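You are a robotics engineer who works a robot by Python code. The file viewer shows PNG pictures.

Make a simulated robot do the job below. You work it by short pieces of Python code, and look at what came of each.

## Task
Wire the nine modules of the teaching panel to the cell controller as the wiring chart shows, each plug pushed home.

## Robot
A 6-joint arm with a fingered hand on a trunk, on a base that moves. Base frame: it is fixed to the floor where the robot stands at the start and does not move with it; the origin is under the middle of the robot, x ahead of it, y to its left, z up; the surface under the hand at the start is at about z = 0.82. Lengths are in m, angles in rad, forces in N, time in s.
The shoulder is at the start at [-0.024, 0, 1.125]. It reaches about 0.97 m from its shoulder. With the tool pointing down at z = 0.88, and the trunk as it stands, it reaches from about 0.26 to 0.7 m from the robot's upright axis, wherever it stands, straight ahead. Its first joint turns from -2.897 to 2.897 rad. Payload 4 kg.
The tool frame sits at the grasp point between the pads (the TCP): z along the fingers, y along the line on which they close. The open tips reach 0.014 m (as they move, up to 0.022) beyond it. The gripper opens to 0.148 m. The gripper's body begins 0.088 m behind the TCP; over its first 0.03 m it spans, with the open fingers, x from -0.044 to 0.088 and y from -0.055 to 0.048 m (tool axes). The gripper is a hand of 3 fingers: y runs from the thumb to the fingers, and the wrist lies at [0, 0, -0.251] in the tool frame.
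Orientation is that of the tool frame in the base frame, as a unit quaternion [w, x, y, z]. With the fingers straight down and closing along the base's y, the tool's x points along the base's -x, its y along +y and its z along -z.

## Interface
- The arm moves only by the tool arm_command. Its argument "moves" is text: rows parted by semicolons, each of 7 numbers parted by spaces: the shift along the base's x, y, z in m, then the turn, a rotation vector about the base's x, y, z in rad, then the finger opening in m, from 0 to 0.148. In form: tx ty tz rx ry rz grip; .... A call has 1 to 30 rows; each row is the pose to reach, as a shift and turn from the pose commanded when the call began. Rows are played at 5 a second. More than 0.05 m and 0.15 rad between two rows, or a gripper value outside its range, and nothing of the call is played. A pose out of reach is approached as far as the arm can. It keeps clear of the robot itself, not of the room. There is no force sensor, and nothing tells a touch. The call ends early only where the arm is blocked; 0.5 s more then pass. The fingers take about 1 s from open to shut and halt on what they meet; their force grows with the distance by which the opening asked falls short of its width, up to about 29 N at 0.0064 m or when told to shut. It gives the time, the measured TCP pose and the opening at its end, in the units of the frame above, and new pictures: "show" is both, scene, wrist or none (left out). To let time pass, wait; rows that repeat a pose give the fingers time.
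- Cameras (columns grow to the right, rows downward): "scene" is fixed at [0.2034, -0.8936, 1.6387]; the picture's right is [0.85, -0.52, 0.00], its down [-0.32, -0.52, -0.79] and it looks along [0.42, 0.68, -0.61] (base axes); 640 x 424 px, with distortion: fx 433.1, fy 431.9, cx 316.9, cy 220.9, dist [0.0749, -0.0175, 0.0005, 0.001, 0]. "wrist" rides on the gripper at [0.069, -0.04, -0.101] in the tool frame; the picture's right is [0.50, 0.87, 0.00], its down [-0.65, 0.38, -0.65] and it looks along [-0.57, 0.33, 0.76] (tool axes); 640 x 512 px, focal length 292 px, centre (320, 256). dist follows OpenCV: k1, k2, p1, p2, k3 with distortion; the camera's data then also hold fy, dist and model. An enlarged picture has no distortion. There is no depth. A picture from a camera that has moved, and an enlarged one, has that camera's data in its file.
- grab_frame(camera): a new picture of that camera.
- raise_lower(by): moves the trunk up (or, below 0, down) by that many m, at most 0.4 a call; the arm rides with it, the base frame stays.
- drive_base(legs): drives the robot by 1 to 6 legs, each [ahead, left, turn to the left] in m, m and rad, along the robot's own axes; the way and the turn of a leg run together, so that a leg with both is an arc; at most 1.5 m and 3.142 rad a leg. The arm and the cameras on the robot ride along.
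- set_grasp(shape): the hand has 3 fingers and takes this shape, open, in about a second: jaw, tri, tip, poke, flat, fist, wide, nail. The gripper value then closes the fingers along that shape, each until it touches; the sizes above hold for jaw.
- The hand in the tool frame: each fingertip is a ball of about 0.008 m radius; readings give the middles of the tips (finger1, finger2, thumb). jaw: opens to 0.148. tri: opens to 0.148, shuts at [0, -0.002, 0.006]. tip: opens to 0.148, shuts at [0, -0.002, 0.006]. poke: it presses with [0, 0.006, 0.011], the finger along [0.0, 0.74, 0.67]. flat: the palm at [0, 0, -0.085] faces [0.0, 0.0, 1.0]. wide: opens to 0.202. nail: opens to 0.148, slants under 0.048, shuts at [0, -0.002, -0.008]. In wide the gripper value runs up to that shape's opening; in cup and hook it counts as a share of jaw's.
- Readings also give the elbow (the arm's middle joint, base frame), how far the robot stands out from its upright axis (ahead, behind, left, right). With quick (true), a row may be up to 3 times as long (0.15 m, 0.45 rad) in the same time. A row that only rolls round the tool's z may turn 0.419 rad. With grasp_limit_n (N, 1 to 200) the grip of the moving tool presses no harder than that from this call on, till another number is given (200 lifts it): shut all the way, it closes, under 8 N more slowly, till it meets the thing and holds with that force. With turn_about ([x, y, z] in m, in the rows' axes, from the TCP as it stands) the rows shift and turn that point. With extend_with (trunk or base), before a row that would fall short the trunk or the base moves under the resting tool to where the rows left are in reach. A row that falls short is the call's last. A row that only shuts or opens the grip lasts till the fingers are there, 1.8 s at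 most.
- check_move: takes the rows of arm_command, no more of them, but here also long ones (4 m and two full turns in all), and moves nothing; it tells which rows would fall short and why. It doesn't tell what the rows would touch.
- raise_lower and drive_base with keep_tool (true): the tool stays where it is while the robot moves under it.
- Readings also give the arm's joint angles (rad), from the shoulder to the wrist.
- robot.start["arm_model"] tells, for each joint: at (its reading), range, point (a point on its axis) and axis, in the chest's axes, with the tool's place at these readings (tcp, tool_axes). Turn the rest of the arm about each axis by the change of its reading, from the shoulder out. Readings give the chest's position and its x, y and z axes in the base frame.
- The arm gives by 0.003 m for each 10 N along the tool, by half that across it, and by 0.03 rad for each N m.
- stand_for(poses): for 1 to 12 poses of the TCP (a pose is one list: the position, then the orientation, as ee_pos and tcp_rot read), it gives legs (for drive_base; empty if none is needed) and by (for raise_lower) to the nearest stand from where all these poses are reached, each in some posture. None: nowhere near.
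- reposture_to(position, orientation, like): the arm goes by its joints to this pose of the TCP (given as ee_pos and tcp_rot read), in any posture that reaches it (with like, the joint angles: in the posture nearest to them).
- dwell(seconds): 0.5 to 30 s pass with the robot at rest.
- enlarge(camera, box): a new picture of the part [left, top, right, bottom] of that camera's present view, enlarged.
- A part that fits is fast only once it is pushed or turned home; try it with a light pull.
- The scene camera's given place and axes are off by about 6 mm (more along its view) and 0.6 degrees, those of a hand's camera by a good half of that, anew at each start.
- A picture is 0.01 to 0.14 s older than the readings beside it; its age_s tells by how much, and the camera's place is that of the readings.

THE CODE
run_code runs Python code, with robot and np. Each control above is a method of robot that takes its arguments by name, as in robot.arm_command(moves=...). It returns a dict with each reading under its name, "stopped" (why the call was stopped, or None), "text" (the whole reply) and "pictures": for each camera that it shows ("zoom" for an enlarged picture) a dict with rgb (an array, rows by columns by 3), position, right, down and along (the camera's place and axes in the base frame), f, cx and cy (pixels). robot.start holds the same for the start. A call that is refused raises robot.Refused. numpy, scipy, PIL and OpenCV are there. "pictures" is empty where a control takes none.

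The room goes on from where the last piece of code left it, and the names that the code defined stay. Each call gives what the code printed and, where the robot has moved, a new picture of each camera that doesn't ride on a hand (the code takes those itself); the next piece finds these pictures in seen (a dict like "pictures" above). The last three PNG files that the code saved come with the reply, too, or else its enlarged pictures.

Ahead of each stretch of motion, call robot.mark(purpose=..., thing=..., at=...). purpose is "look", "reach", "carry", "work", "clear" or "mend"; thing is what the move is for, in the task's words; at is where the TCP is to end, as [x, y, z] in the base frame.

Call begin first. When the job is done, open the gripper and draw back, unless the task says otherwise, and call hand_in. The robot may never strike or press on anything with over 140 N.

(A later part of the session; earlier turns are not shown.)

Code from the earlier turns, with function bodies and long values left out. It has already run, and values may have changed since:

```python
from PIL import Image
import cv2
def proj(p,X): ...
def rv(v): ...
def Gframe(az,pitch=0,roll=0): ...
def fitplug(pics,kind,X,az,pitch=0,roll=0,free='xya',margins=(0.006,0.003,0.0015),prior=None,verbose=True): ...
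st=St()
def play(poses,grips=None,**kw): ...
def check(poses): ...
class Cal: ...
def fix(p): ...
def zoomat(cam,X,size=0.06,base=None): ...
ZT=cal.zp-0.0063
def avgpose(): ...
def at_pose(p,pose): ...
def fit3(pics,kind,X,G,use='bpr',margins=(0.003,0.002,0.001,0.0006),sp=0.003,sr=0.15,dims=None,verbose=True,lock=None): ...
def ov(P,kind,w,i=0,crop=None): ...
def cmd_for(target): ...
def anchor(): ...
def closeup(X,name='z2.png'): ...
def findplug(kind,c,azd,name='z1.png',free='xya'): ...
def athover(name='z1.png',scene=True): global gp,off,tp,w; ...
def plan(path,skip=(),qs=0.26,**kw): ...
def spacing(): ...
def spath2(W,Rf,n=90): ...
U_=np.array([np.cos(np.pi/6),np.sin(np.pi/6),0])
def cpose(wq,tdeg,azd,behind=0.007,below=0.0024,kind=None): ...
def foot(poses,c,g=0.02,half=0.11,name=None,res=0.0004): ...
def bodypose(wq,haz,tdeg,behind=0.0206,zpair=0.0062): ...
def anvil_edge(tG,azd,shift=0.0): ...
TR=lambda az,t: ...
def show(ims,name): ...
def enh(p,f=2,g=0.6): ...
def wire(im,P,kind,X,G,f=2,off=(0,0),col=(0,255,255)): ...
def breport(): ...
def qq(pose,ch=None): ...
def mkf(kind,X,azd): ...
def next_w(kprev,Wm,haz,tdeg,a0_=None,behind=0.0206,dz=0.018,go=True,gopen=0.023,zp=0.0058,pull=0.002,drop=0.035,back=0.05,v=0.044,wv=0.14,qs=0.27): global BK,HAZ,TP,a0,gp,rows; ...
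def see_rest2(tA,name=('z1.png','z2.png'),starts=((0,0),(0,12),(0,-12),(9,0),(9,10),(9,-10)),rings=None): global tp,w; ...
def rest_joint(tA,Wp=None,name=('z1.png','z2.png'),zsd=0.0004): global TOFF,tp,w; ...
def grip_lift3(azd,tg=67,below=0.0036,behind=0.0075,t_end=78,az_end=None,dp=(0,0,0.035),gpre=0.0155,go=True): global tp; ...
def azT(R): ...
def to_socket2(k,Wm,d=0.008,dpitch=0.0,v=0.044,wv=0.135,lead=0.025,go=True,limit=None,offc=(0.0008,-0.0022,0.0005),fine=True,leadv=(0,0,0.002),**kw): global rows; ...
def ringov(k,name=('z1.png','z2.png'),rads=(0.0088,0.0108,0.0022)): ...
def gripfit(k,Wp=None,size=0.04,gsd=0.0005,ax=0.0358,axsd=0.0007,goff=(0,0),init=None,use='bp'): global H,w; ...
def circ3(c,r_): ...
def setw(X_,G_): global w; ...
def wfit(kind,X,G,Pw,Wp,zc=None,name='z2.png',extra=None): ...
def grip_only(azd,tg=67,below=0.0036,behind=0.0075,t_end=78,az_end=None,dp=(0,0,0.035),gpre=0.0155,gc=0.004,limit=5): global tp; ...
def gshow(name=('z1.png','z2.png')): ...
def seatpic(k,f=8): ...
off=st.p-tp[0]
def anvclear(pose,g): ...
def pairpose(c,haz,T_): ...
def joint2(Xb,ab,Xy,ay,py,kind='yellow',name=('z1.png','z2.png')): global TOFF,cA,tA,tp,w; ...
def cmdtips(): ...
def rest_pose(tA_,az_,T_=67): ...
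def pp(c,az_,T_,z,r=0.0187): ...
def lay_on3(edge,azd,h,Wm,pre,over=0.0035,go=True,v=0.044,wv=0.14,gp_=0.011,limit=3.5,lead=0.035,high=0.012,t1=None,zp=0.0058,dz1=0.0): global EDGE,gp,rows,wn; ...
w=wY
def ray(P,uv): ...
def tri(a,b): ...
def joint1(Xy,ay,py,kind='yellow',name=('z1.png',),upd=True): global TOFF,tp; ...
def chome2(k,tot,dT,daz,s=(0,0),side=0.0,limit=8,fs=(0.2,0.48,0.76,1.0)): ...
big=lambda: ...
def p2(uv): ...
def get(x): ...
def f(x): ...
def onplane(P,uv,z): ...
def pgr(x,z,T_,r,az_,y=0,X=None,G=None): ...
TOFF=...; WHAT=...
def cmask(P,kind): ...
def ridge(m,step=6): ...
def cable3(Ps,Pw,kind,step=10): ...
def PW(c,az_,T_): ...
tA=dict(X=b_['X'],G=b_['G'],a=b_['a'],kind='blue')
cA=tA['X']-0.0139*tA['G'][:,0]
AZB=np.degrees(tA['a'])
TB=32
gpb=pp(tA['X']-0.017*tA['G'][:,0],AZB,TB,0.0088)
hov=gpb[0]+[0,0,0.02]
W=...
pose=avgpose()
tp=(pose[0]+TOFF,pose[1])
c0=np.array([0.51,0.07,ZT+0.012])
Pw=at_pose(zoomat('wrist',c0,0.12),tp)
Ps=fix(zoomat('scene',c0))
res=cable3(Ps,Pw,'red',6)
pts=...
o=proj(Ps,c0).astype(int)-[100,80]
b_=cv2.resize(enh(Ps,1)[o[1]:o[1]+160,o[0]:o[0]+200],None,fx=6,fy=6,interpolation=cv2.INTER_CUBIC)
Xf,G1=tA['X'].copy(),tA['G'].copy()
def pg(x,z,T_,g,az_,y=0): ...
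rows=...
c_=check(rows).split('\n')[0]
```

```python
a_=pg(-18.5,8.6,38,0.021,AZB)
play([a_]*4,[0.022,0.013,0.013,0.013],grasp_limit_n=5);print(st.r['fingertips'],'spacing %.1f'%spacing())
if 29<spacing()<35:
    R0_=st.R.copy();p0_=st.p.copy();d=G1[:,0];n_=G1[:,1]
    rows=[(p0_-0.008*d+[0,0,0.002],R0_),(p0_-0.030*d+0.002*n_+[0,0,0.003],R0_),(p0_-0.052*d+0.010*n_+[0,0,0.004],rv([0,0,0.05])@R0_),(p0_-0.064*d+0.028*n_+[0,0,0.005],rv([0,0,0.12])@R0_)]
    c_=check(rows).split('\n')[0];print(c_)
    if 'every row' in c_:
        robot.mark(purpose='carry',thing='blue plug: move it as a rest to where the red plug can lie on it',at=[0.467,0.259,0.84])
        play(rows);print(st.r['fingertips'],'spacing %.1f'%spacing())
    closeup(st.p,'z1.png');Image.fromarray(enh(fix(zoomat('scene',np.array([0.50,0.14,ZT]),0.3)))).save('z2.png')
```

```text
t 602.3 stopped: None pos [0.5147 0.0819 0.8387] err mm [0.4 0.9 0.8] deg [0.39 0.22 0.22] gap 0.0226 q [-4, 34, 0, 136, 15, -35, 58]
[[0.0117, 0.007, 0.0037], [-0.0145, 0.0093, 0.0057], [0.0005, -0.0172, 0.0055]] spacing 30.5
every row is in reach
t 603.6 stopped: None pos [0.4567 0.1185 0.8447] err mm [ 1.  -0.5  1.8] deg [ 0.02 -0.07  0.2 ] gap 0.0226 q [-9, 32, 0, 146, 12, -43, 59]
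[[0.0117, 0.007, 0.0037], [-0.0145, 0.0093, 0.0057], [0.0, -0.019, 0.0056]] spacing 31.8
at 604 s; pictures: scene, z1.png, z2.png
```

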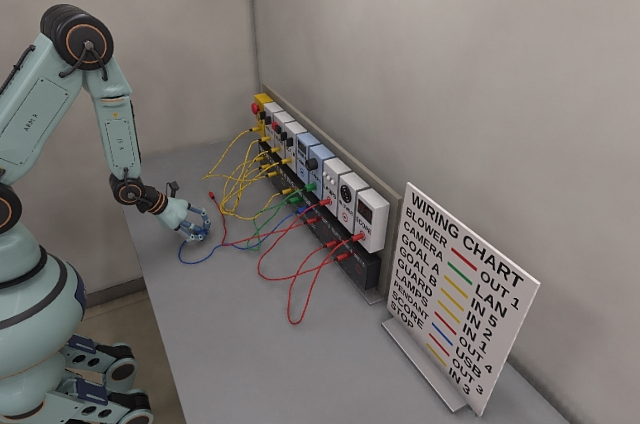

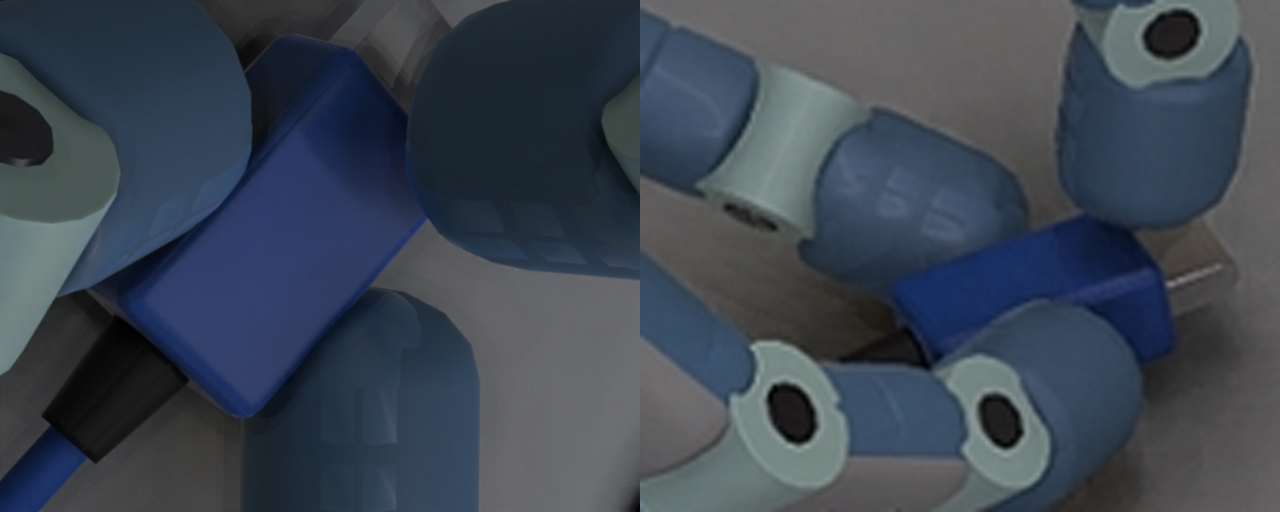

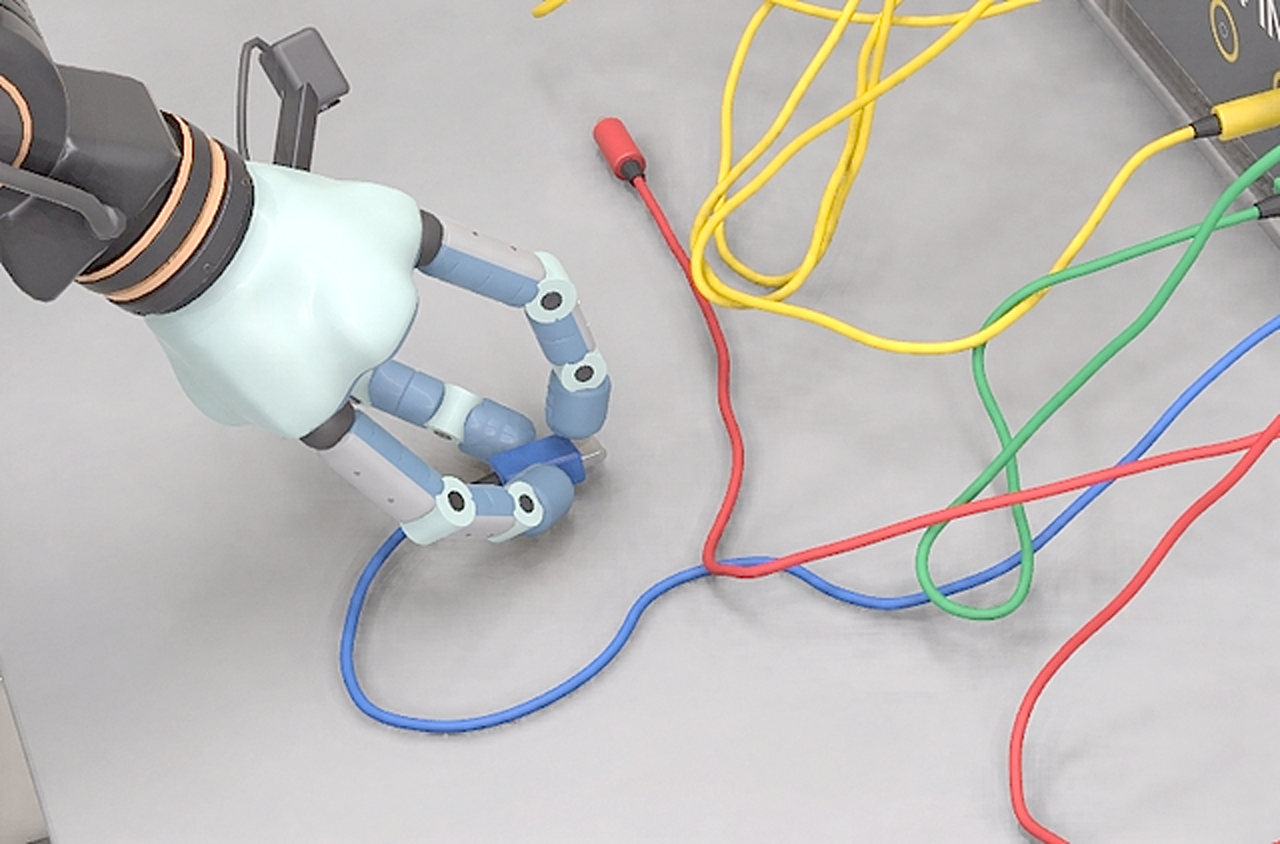

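```python
def PB(x,y,h,az_,T_): return list(pp(np.array([x,y]),az_,T_,h)[0]-TOFF*[1,1,1])+[az_,T_]
a0_=azT(st.R);print(a0_)
W=[list(st.p)+list(a0_),PB(0.450,0.17,0.018,8,34),PB(0.455,0.228,0.018,20,33),PB(0.468,0.260,0.0125,25,33)]
rows=plan(spath2(W,TR),v=0.036,w=0.12);e_=PB(0.4695,0.2607,0.0084,25,33);rows.append((np.array(e_[:3]),rows[-1][1]));c_=check(rows).split('\n')[0];print(c_)
if 'every row' in c_:
    play(rows);print(st.r['fingertips'],'spacing %.1f'%spacing())
    closeup(st.p,'z1.png');Image.fromarray(enh(fix(zoomat('scene',np.array([0.50,0.18,ZT]),0.3)))).save('z2.png')
```

```text
(np.float64(-2.9412031428563314), np.float64(37.92629394152273))
q start [-9, 32, 0, 146, 12, -44, 60] end [-21, 32, 0, 136, 0, -27, 55] min|q6| 27 limit margin 1 ikerr 0.0000
clear {}
6 rows
every row is in reach
t 605.3 stopped: None pos [0.4745 0.2638 0.839 ] err mm [1.6 0.4 1.1] deg [-0.12 -0.1   0.28] gap 0.0221 q [-21, 32, 0, 135, 0, -27, 55]
[[0.0109, 0.0063, 0.0035], [-0.0145, 0.0093, 0.0057], [0.0007, -0.017, 0.0054]] spacing 30.4
at 606 s; pictures: scene, z1.png, z2.png
```

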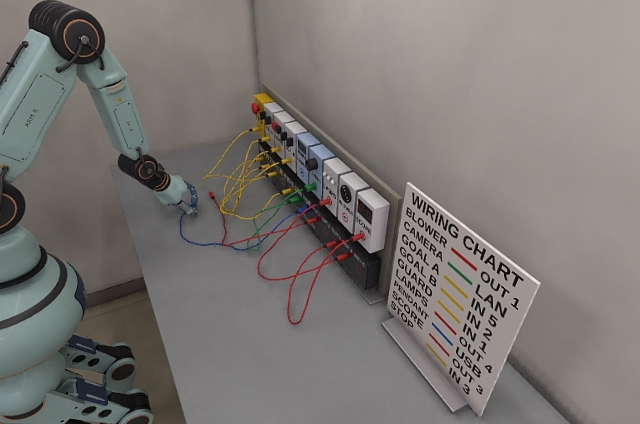

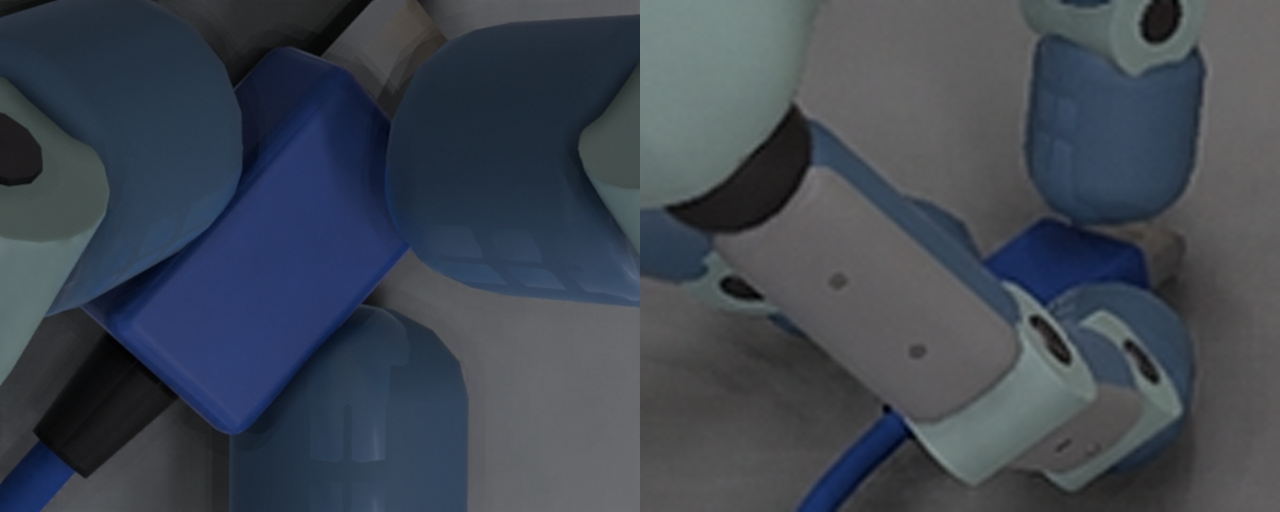

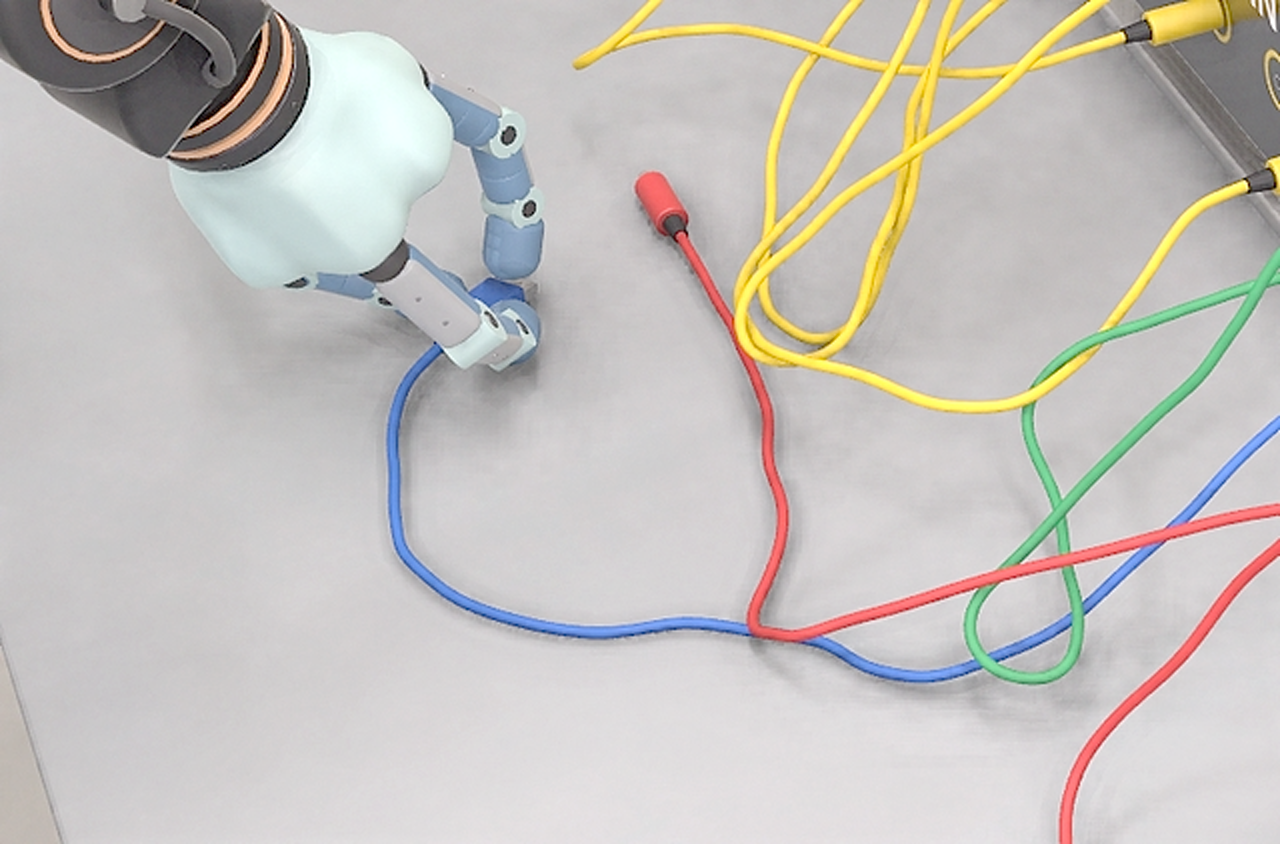

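```python
R3b=findplug('red',(0.553,0.310),86,name='z1.png');tgt=R3b
g_=bodypose(R3b,np.degrees(R3b['a']),43,0.0198,0.0058);print(qq(g_))
foot([g_],(0.55,0.25),g=0.023,half=0.16,name='z2.png',res=0.00035)
pose=avgpose();tp=(pose[0]+TOFF,pose[1])
Image.fromarray(enh(robot.grab_frame(camera='wrist')['pictures']['wrist'])).save('z3.png')
```

```text
red front [0.5558 0.3108 0.8273] az 112.3 pitch -0.0 roll 0.0 res 0.25 [[35, 0, 0, 0]] sd mm [0.4  0.25 0.01] deg [0.  0.  1.3] {}
[([-5, 55, 79, 46, 63, -78], 51), ([-5, 55, 79, -134, -63, 102], 30)]
at 606 s; pictures: z1.png, z2.png, z3.png
```

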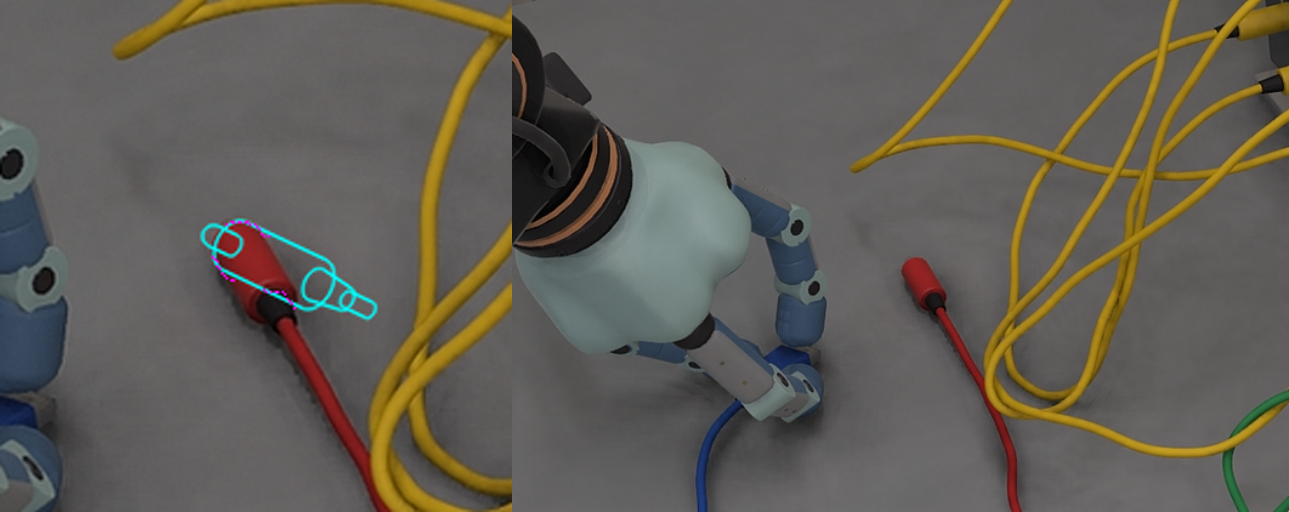

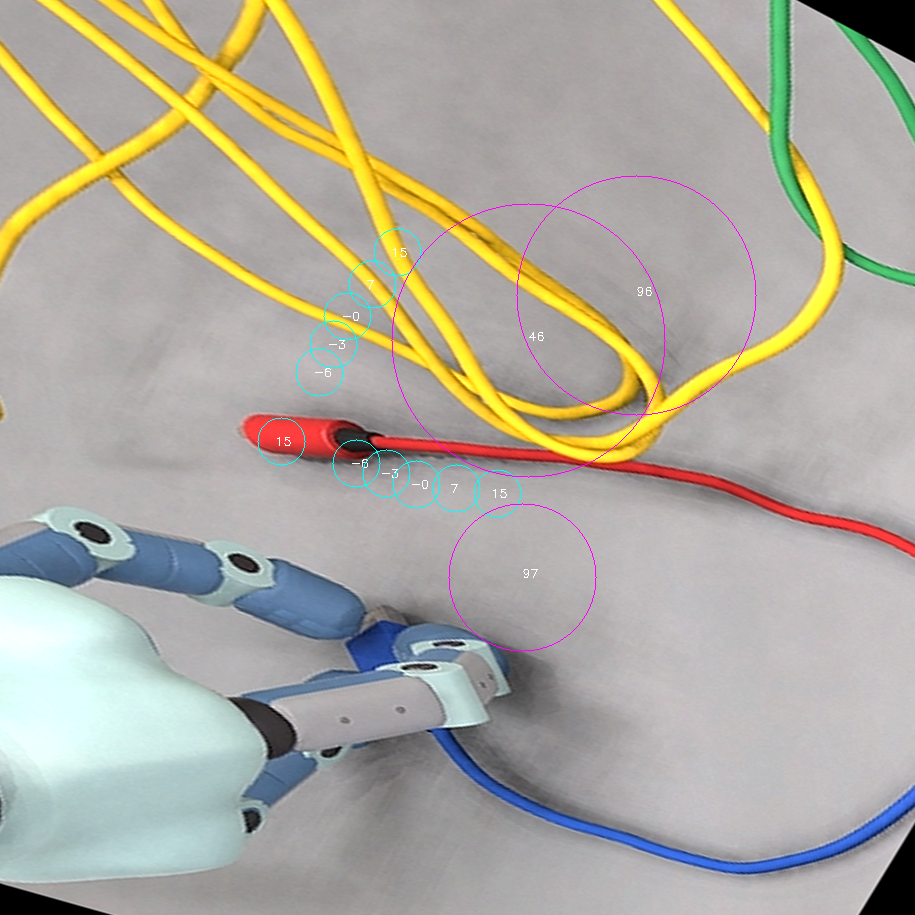

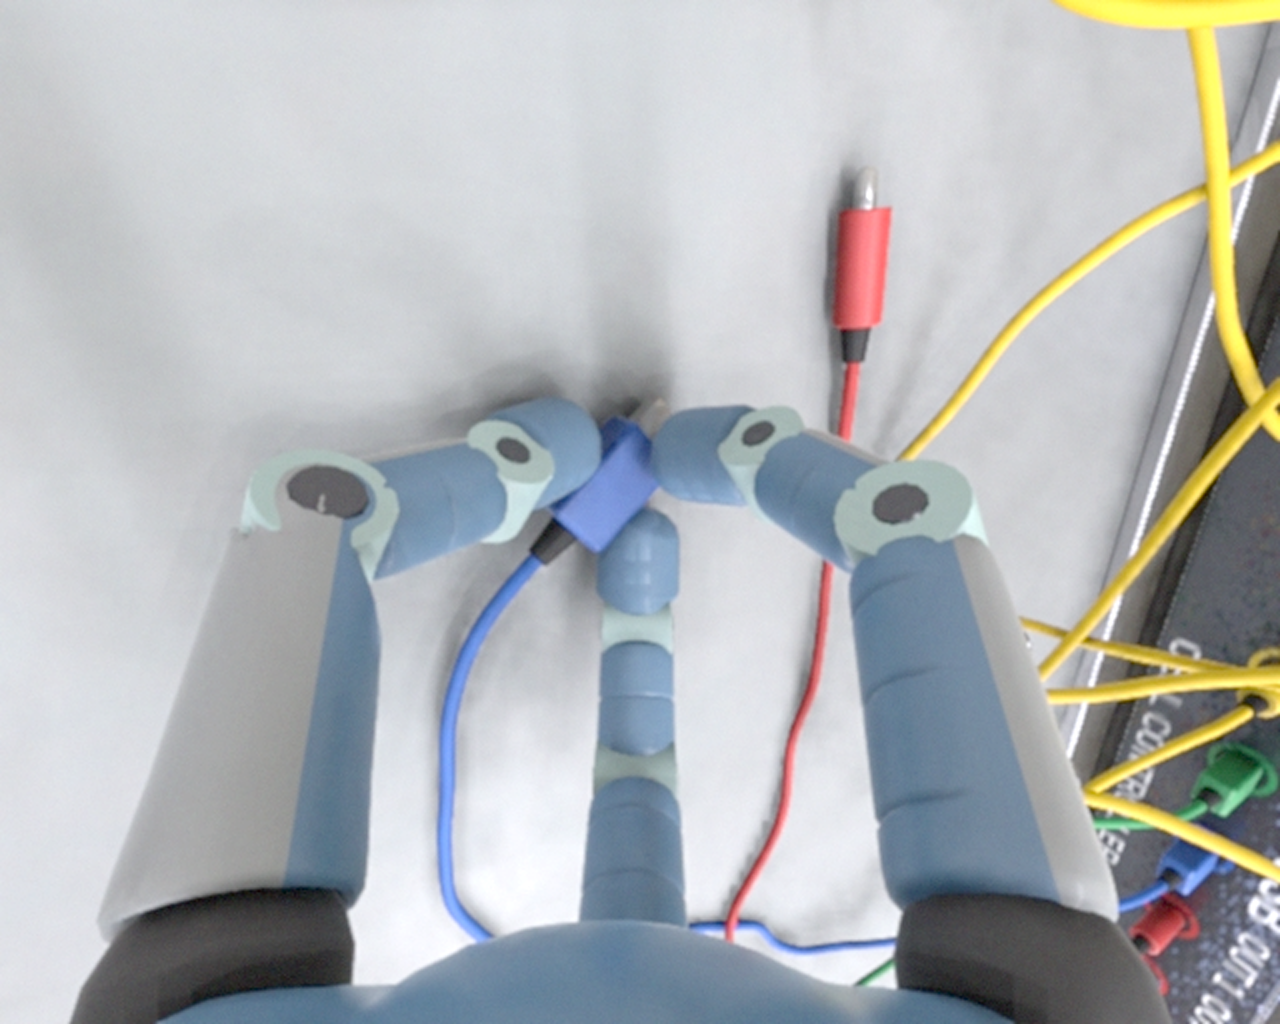

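```python
X=np.array([0.5595,0.3135,ZT+0.0064])
Pw=at_pose(zoomat('wrist',X-0.014*Gframe(1.48)[:,0],0.075),tp);Ps=fix(zoomat('scene',X))
ww=fitplug([Pw],'red',X,np.radians(85),margins=(0.01,0.005,0.003,0.002),verbose=False);ww=fit3([Pw],'red',ww['X'],ww['G'],use='br',margins=(0.0015,0.001,0.0006),lock=[2,3,4])
ws=fit3([Ps],'red',ww['X'],ww['G'],use='br',margins=(0.003,0.0015,0.001),lock=[2,3,4])
show([ov(Pw,'red',ww,0),ov(Ps,'red',ws,0,110)],'z1.png')
R3b=dict(ws);R3b['kind']='red';tgt=R3b
g_=bodypose(R3b,78,43,0.0198,0.0058);print(qq(g_))
foot([g_],(0.55,0.25),g=0.023,half=0.16,name='z2.png',res=0.00035)
```

```text
red front [0.556  0.3103 0.8273] az 85.6 pitch 0.0 roll -0.0 res 0.02 [[171, 0, 42, 0]] sd mm [0.1  0.07 0.01] deg [0.  0.  0.2] {}
red front [0.5568 0.311  0.8273] az 85.8 pitch 0.0 roll -0.0 res 0.04 [[63, 0, 3, 0]] sd mm [0.2  0.09 0.01] deg [0.  0.  0.3] {}
[([-5, 45, 105, 81, 41, -86], 42), ([-5, 45, 105, -99, -41, 94], 42)]
at 606 s; pictures: z1.png, z2.png
```

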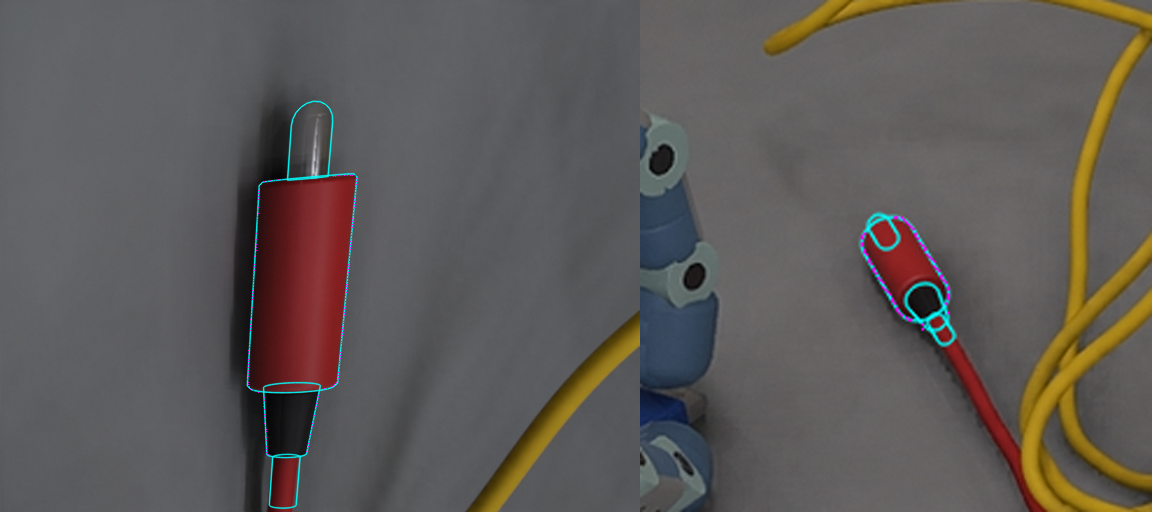

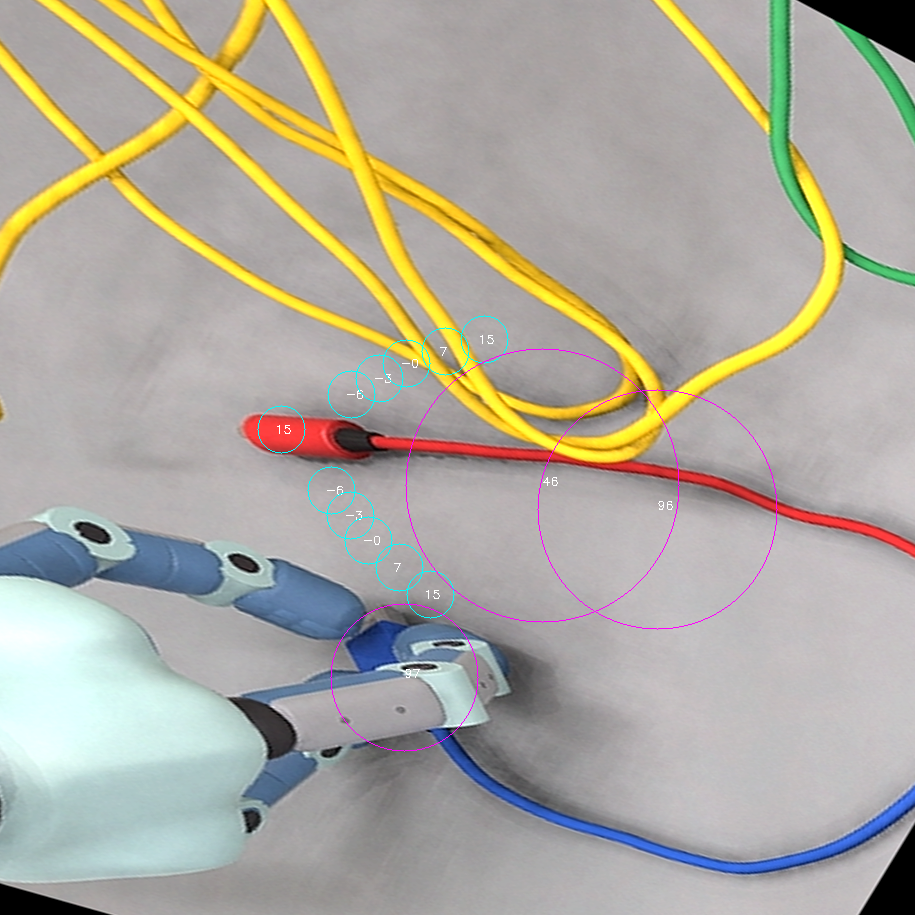

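```python
HAZ=81;TP=43;BK=0.0198;gp=bodypose(tgt,HAZ,TP,BK,0.0058);hov=gp[0]+[0,0,0.018]-TOFF*[1,1,0]
W=[list(st.p)+[25,33],list(st.p+[-0.002,-0.001,0.026])+[27,34],[0.505,0.278,0.888,52,39],list(hov+[-0.012,-0.003,0.022])+[HAZ-4,TP],list(hov)+[HAZ,TP]]
rows=plan(spath2(W,TR),v=0.04,w=0.14,qs=0.27);c_=check(rows+[gp]).split('\n')[0];print(c_)
if 'every row' in c_:
    a_=(st.p.copy(),st.R.copy())
    robot.mark(purpose='reach',thing=WHAT,at=[float(x) for x in gp[0]])
    play([a_,a_]+rows,[0.027,0.027]+[0.027]*3+[0.023]*(len(rows)-3));athover();Image.fromarray(enh(fix(zoomat('scene',np.array([0.50,0.25,ZT]),0.2)))).save('z2.png');Image.fromarray(enh(robot.grab_frame(camera='wrist')['pictures']['wrist'])).save('z3.png')
```

```text
q start [-21, 32, 0, 135, 0, -28, 55] end [-5, 43, 0, 104, -104, -42, 97] min|q6| 25 limit margin 10 ikerr 0.0000
clear {}
10 rows
every row is in reach
t 608.8 stopped: None pos [0.5547 0.2935 0.8524] err mm [ 0.2 -0.4 -0.5] deg [-0.1   0.43  0.25] gap 0.0233 q [-5, 43, 0, 104, -105, -43, 98]
red front [0.5553 0.3115 0.8273] az 85.5 pitch -0.0 roll -0.0 res 0.03 [[99, 0, 24, 0]] sd mm [0.1  0.07 0.01] deg [0.  0.  0.2] {}
red front [0.5576 0.3108 0.8273] az 84.5 pitch -0.0 roll -0.0 res 0.05 [[34, 0, 5, 0]] sd mm [0.33 0.24 0.01] deg [0.  0.  0.6] {}
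red front [0.5565 0.3112 0.8273] az 85.6 pitch -0.0 roll -0.0 res 0.03 [[99, 0, 24, 0]] sd mm [0.1  0.07 0.01] deg [0.  0.  0.2] {}
true-cmd [ 0.9 -0.4  0.8]
tips rel plug mm [[1.5, -0.8, 34.4], [-21.8, -18.0, 15.6], [-19.1, 16.1, 16.3]]
at 609 s; pictures: scene, z1.png, z2.png, z3.png
```

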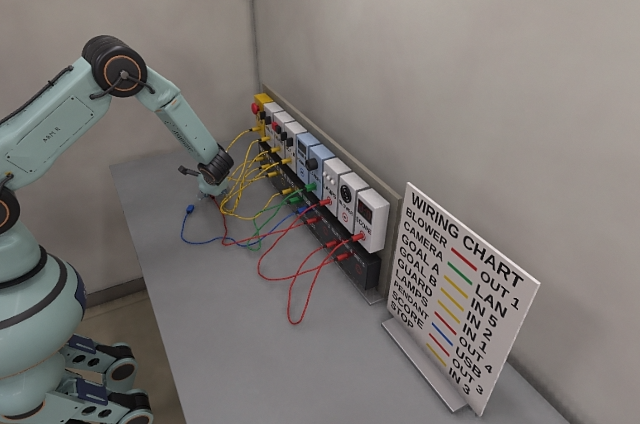

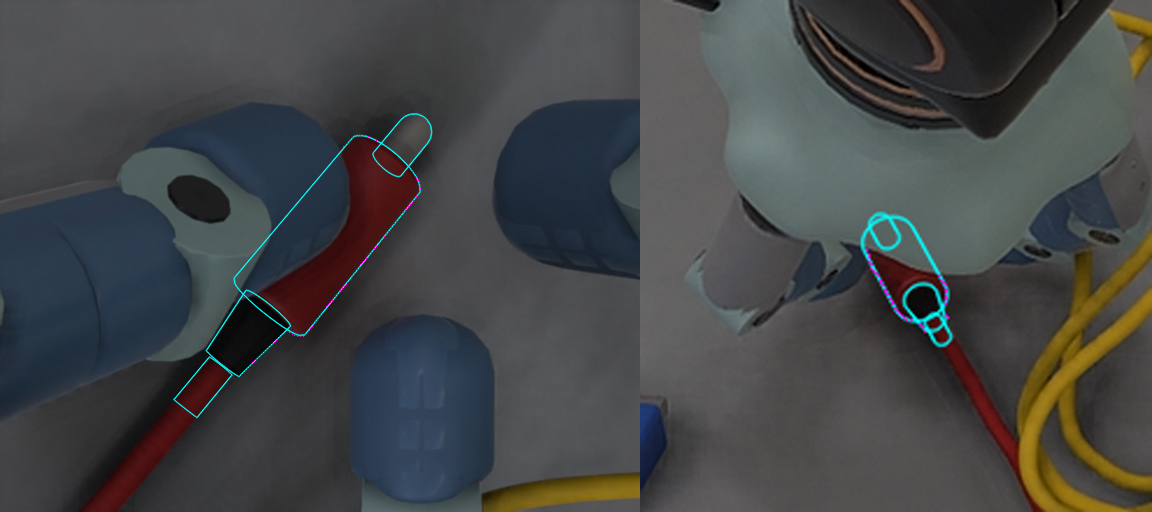

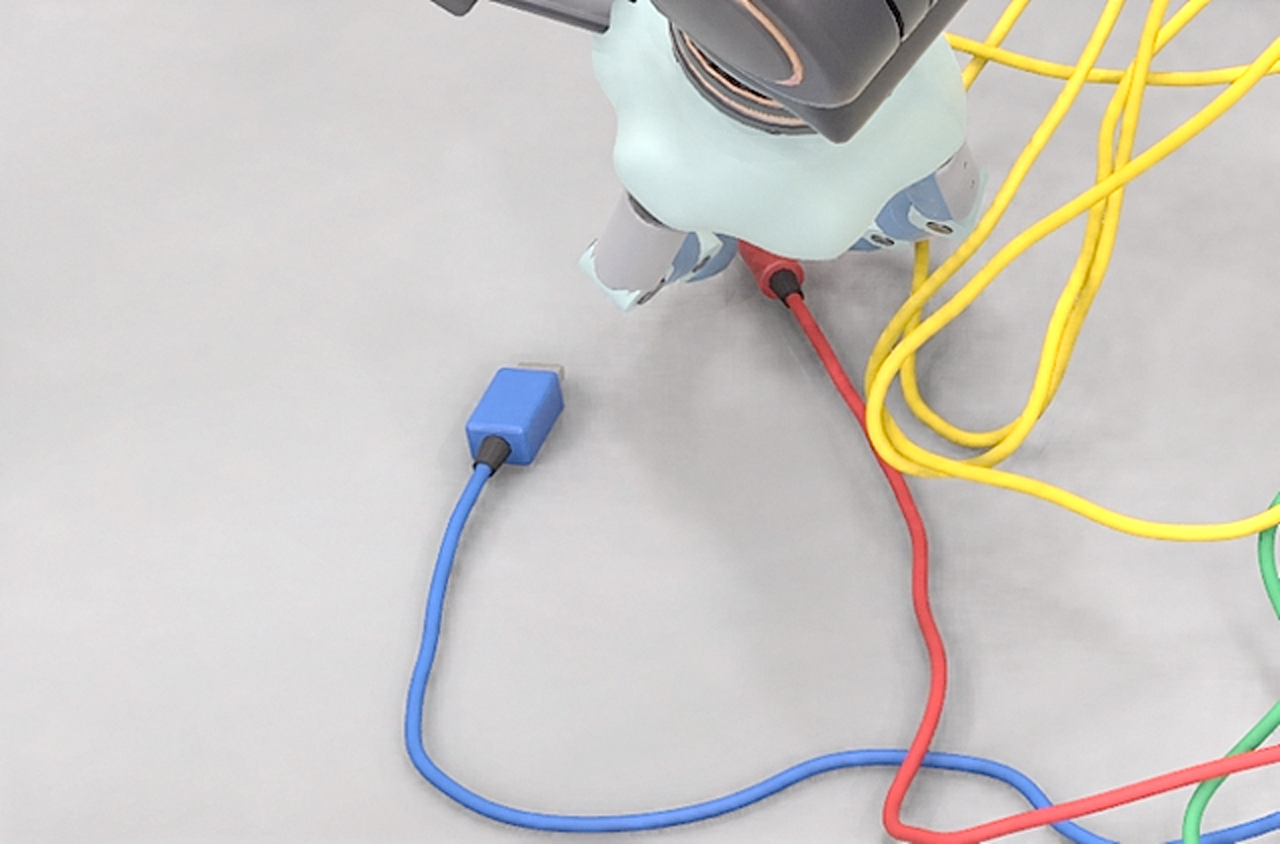

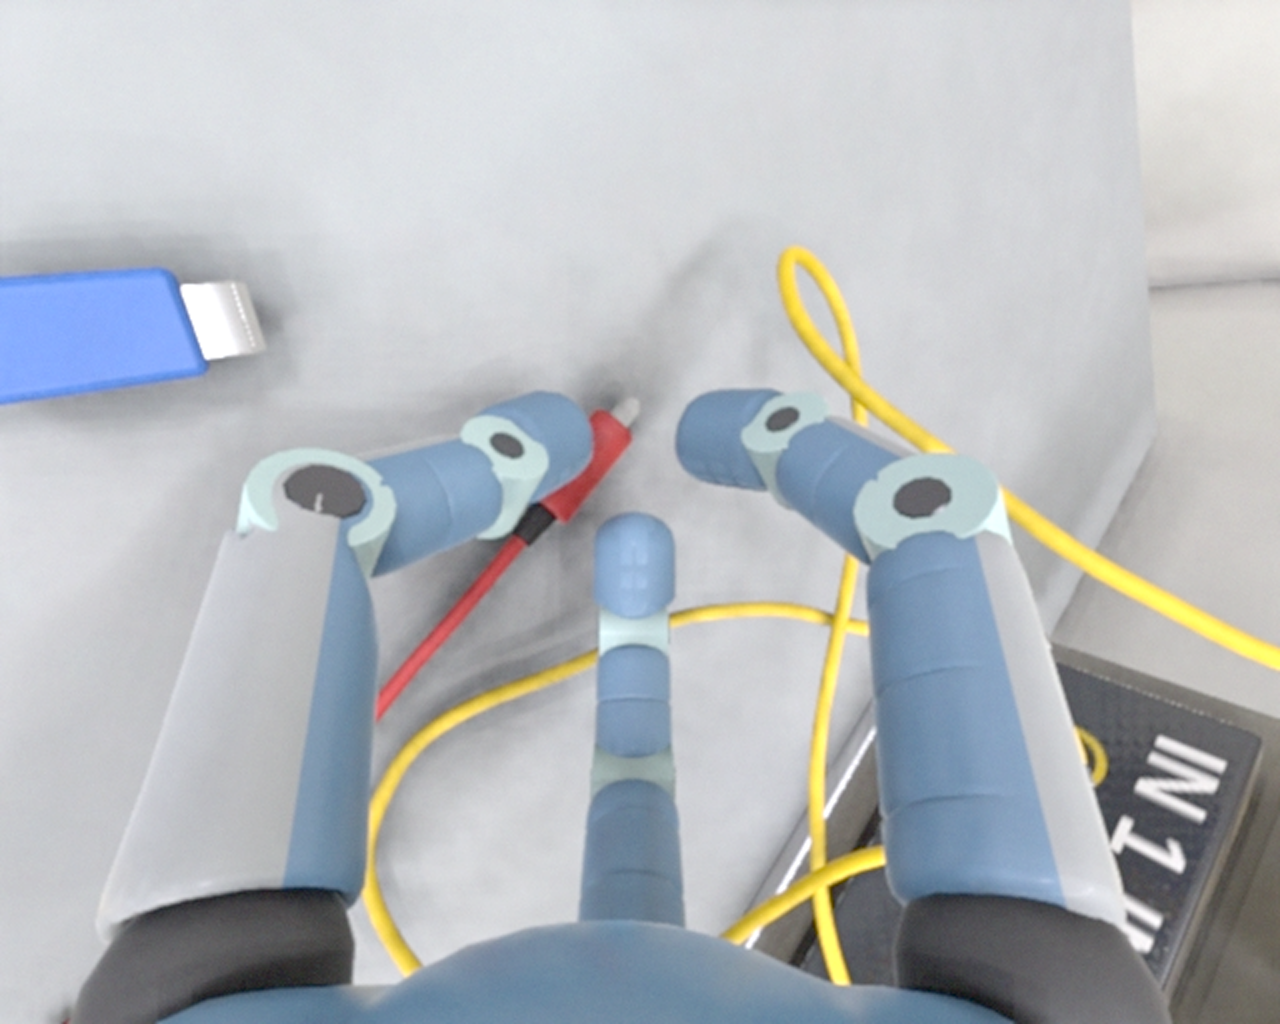

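```python
wR=w;offR=off.copy();tpR=tp
b_=findplug('blue',(0.474,0.262),42,name='z1.png')
Pw=at_pose(zoomat('wrist',b_['X']-0.008*b_['G'][:,0],0.06),tp);Ps=fix(zoomat('scene',b_['X']))
b2=fit3([Pw,Ps],'blue',b_['X'],b_['G'],use='b',margins=(0.003,0.0015,0.001),lock=[2,3,4])
Image.fromarray(wire(enh(Pw),Pw,'blue',b2['X'],b2['G'])).save('z2.png')
tA=dict(X=b2['X'],G=b2['G'],a=b2['a'],kind='blue');cA=tA['X']-0.0139*tA['G'][:,0];print(cA)
for azd in(100,106,112):
  for sh in(-0.002,0,0.002):
    e=anvil_edge(tA,azd,sh);G1=Gframe(np.radians(azd));Xf=e+(0.028-0.0045)*G1[:,0];Xf[2]=ZT+0.0194;wn=dict(X=Xf,G=G1,a=np.radians(azd))
    p1=bodypose(wn,azd,48,BK,0.0195);e_=cpose(wn,67,azd,below=0.0038,behind=0.0075)
    print(azd,sh,np.round(e,4),anvclear(p1,0.016),anvclear(p1,0.022),anvclear(e_,0.012),anvclear(e_,0.002),qq(e_)[-1])
w=wR
```

```text
blue front [0.4793 0.2711 0.8274] az 52.3 pitch -0.0 roll 0.0 res 0.15 [[75, 0, 5, 0]] sd mm [0.18 0.13 0.01] deg [0.  0.  0.4] {}
blue front [0.4787 0.2707 0.8274] az 51.6 pitch -0.0 roll -0.0 res 0.14 [[165, 0, 0, 0], [76, 0, 0, 0]] sd mm [0.11 0.06 0.01] deg [0.  0.  0.2] {}
[0.4701 0.2598 0.8274]
supported length 21.9 mm
100 -0.002 [0.4737 0.2511 0.8274] [14.9 -0.2 -3.2] [17.1  1.4 -4.1] [13.5  9.   0.1] [ 9.2  6.  -1.7] ([8, 55, 100, -113, -74, 76], 40)
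supported length 22.0 mm
100 0 [0.472  0.2489 0.8274] [14.9 -0.2 -3. ] [17.1  1.4 -2.7] [13.5  9.1  2.7] [9.2 6.  0.3] ([8, 55, 101, -114, -74, 76], 40)
supported length 21.9 mm
100 0.002 [0.4703 0.2469 0.8274] [14.9 -0.2 -1.8] [17.1  1.3 -0.6] [13.5  9.   5.3] [9.2 5.9 2.5] ([9, 55, 101, -114, -74, 76], 40)
supported length 20.2 mm
106 -0.002 [0.4744 0.252  0.8274] [14.9 -1.2 -3.2] [17.2 -0.  -4.1] [13.6  8.8 -0.8] [ 9.3  6.  -1.7] ([7, 57, 95, -119, -77, 79], 38)
supported length 20.2 mm
106 0 [0.4729 0.2501 0.8274] [14.9 -1.3 -3.1] [17.2 -0.1 -2.7] [13.6  8.8  1.4] [ 9.3  6.  -0.4] ([7, 57, 95, -119, -77, 79], 38)
supported length 20.2 mm
106 0.002 [0.4714 0.2482 0.8274] [14.9 -1.3 -2. ] [17.2 -0.1 -0.8] [13.5  8.8  3.8] [9.3 6.  1.3] ([8, 57, 95, -119, -77, 79], 38)
supported length 18.9 mm
112 -0.002 [0.4751 0.2528 0.8274] [14.9 -2.2 -3.2] [17.3 -1.5 -4. ] [13.6  8.4 -1.2] [ 9.4  5.9 -1.2] ([6, 59, 89, -124, -80, 81], 34)
supported length 18.8 mm
112 0 [0.4736 0.2511 0.8274] [14.9 -2.2 -3.1] [17.3 -1.5 -2.7] [13.6  8.4  0.6] [ 9.4  5.9 -0.5] ([6, 59, 90, -124, -80, 81], 34)
supported length 18.9 mm
112 0.002 [0.4722 0.2492 0.8274] [14.9 -2.2 -2.2] [17.3 -1.4 -0.9] [13.6  8.4  2.7] [9.4 5.9 0.7] ([6, 58, 90, -124, -80, 81], 34)
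at 609 s; pictures: z1.png, z2.png
```

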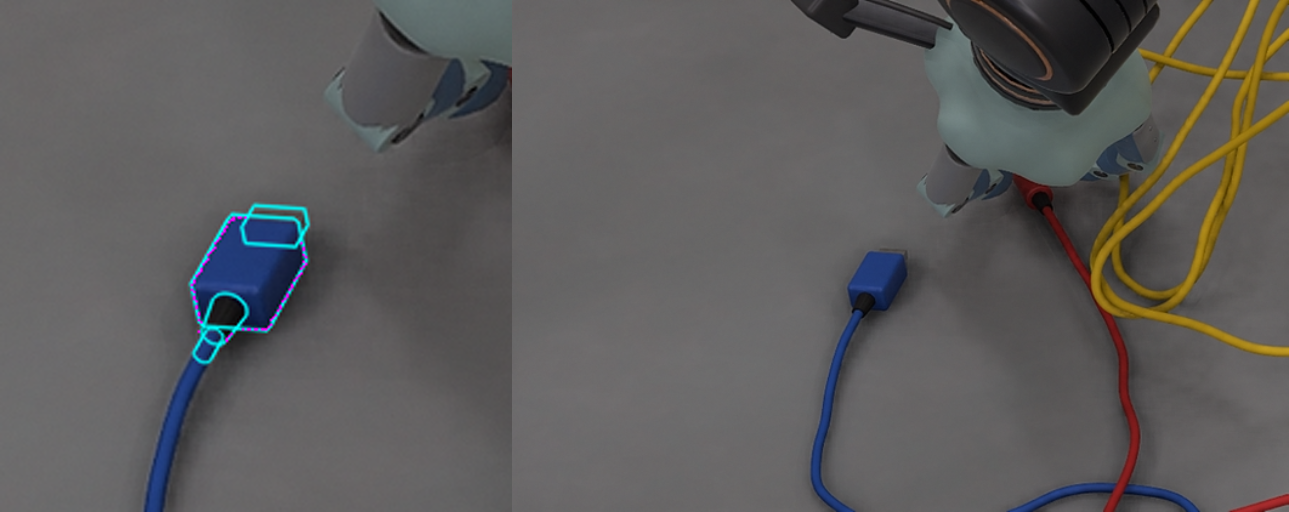

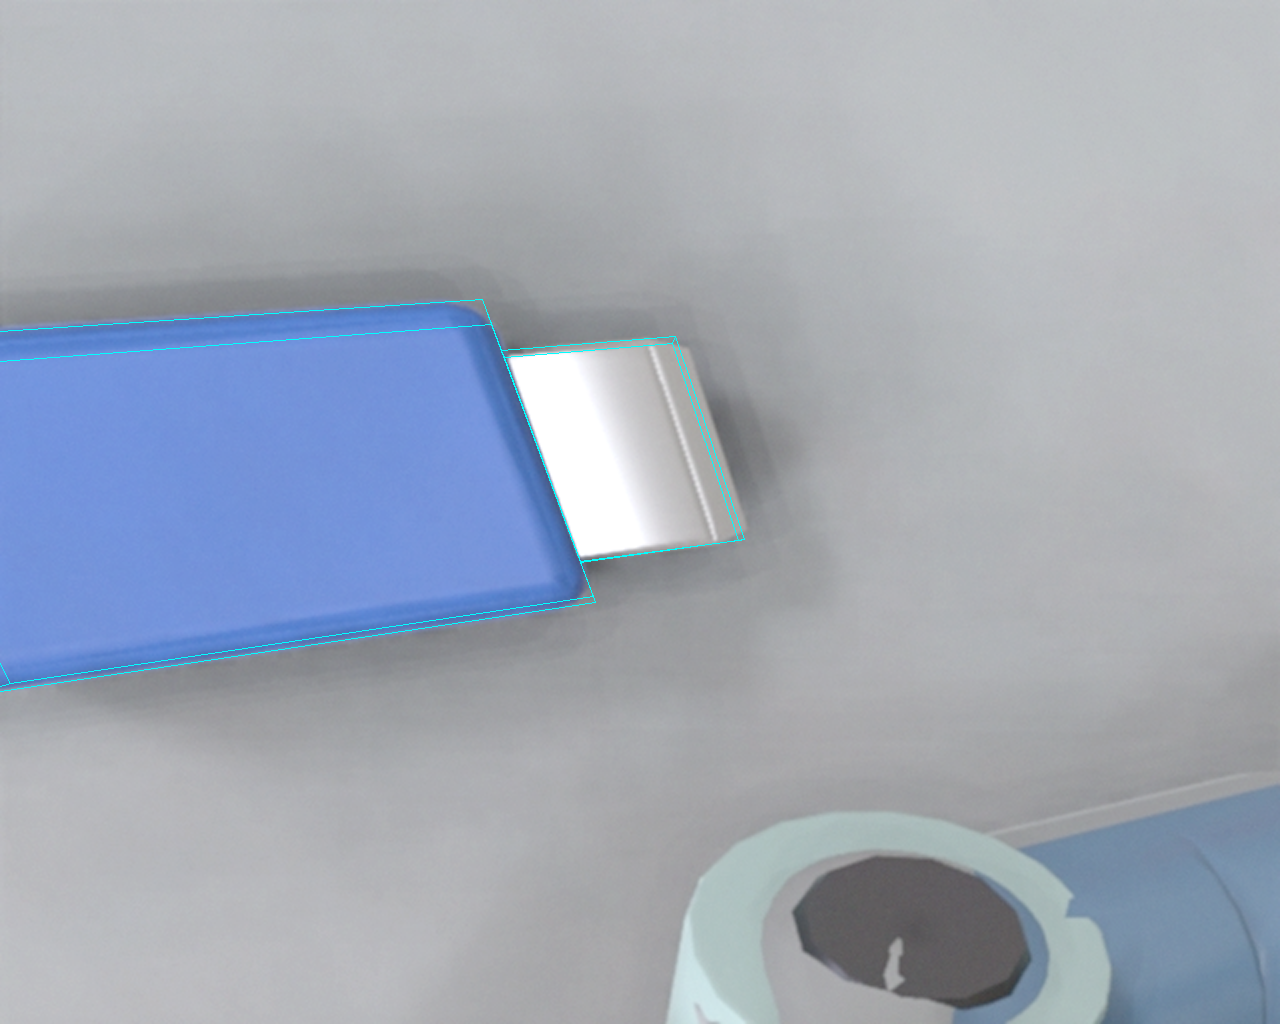

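```python
w=wR;off=offR;tp=tpR;AZL=107
edge=anvil_edge(tA,AZL,0.001)
Wm=[[0.545,0.278,0.852,84,44],[0.515,0.245,0.864,96,46]]
ok=lay_on3(edge,AZL,0.013,Wm,pre=[(0,0.009),(0,0.003)],over=0.005,t1=48,zp=0.0052,dz1=-0.0005,lead=0.032,high=0.009,v=0.036,wv=0.13)
closeup(st.p,'z1.png');Image.fromarray(enh(fix(zoomat('scene',np.array([0.49,0.18,ZT]),0.3)))).save('z2.png')
```

```text
supported length 20.0 mm
q start [-5, 44, 0, 104, -103, -42, 96] end [1, 45, 0, 104, -124, -59, 86] min|q6| 42 limit margin 37 ikerr 0.0000
clear {'table': (0.053, 'palm', 0.0)}
7 rows
every row is in reach [0.5545 0.294  0.8343] [0.4709 0.2537 0.8492]
t 610.7 stopped: None pos [0.5531 0.2935 0.8366] err mm [-1.4 -0.5  2.3] deg [0.03 0.39 0.17] gap 0.0189 q [-5, 45, 0, 103, -103, -42, 96]
[[0.0113, 0.0061, 0.0037], [-0.0124, 0.0087, 0.0047], [-0.0004, -0.013, 0.0041]] spacing 24.8
t 612.9 stopped: None pos [0.4709 0.2537 0.8513] err mm [-0.  -0.   2.1] deg [-0.02 -0.04  0.08] gap 0.017 q [1, 45, 0, 104, -124, -58, 86]
[[0.0105, 0.0057, 0.0039], [-0.0122, 0.0086, 0.0039], [-0.0004, -0.013, 0.0041]] spacing 24.6
at 613 s; pictures: scene, z1.png, z2.png
```

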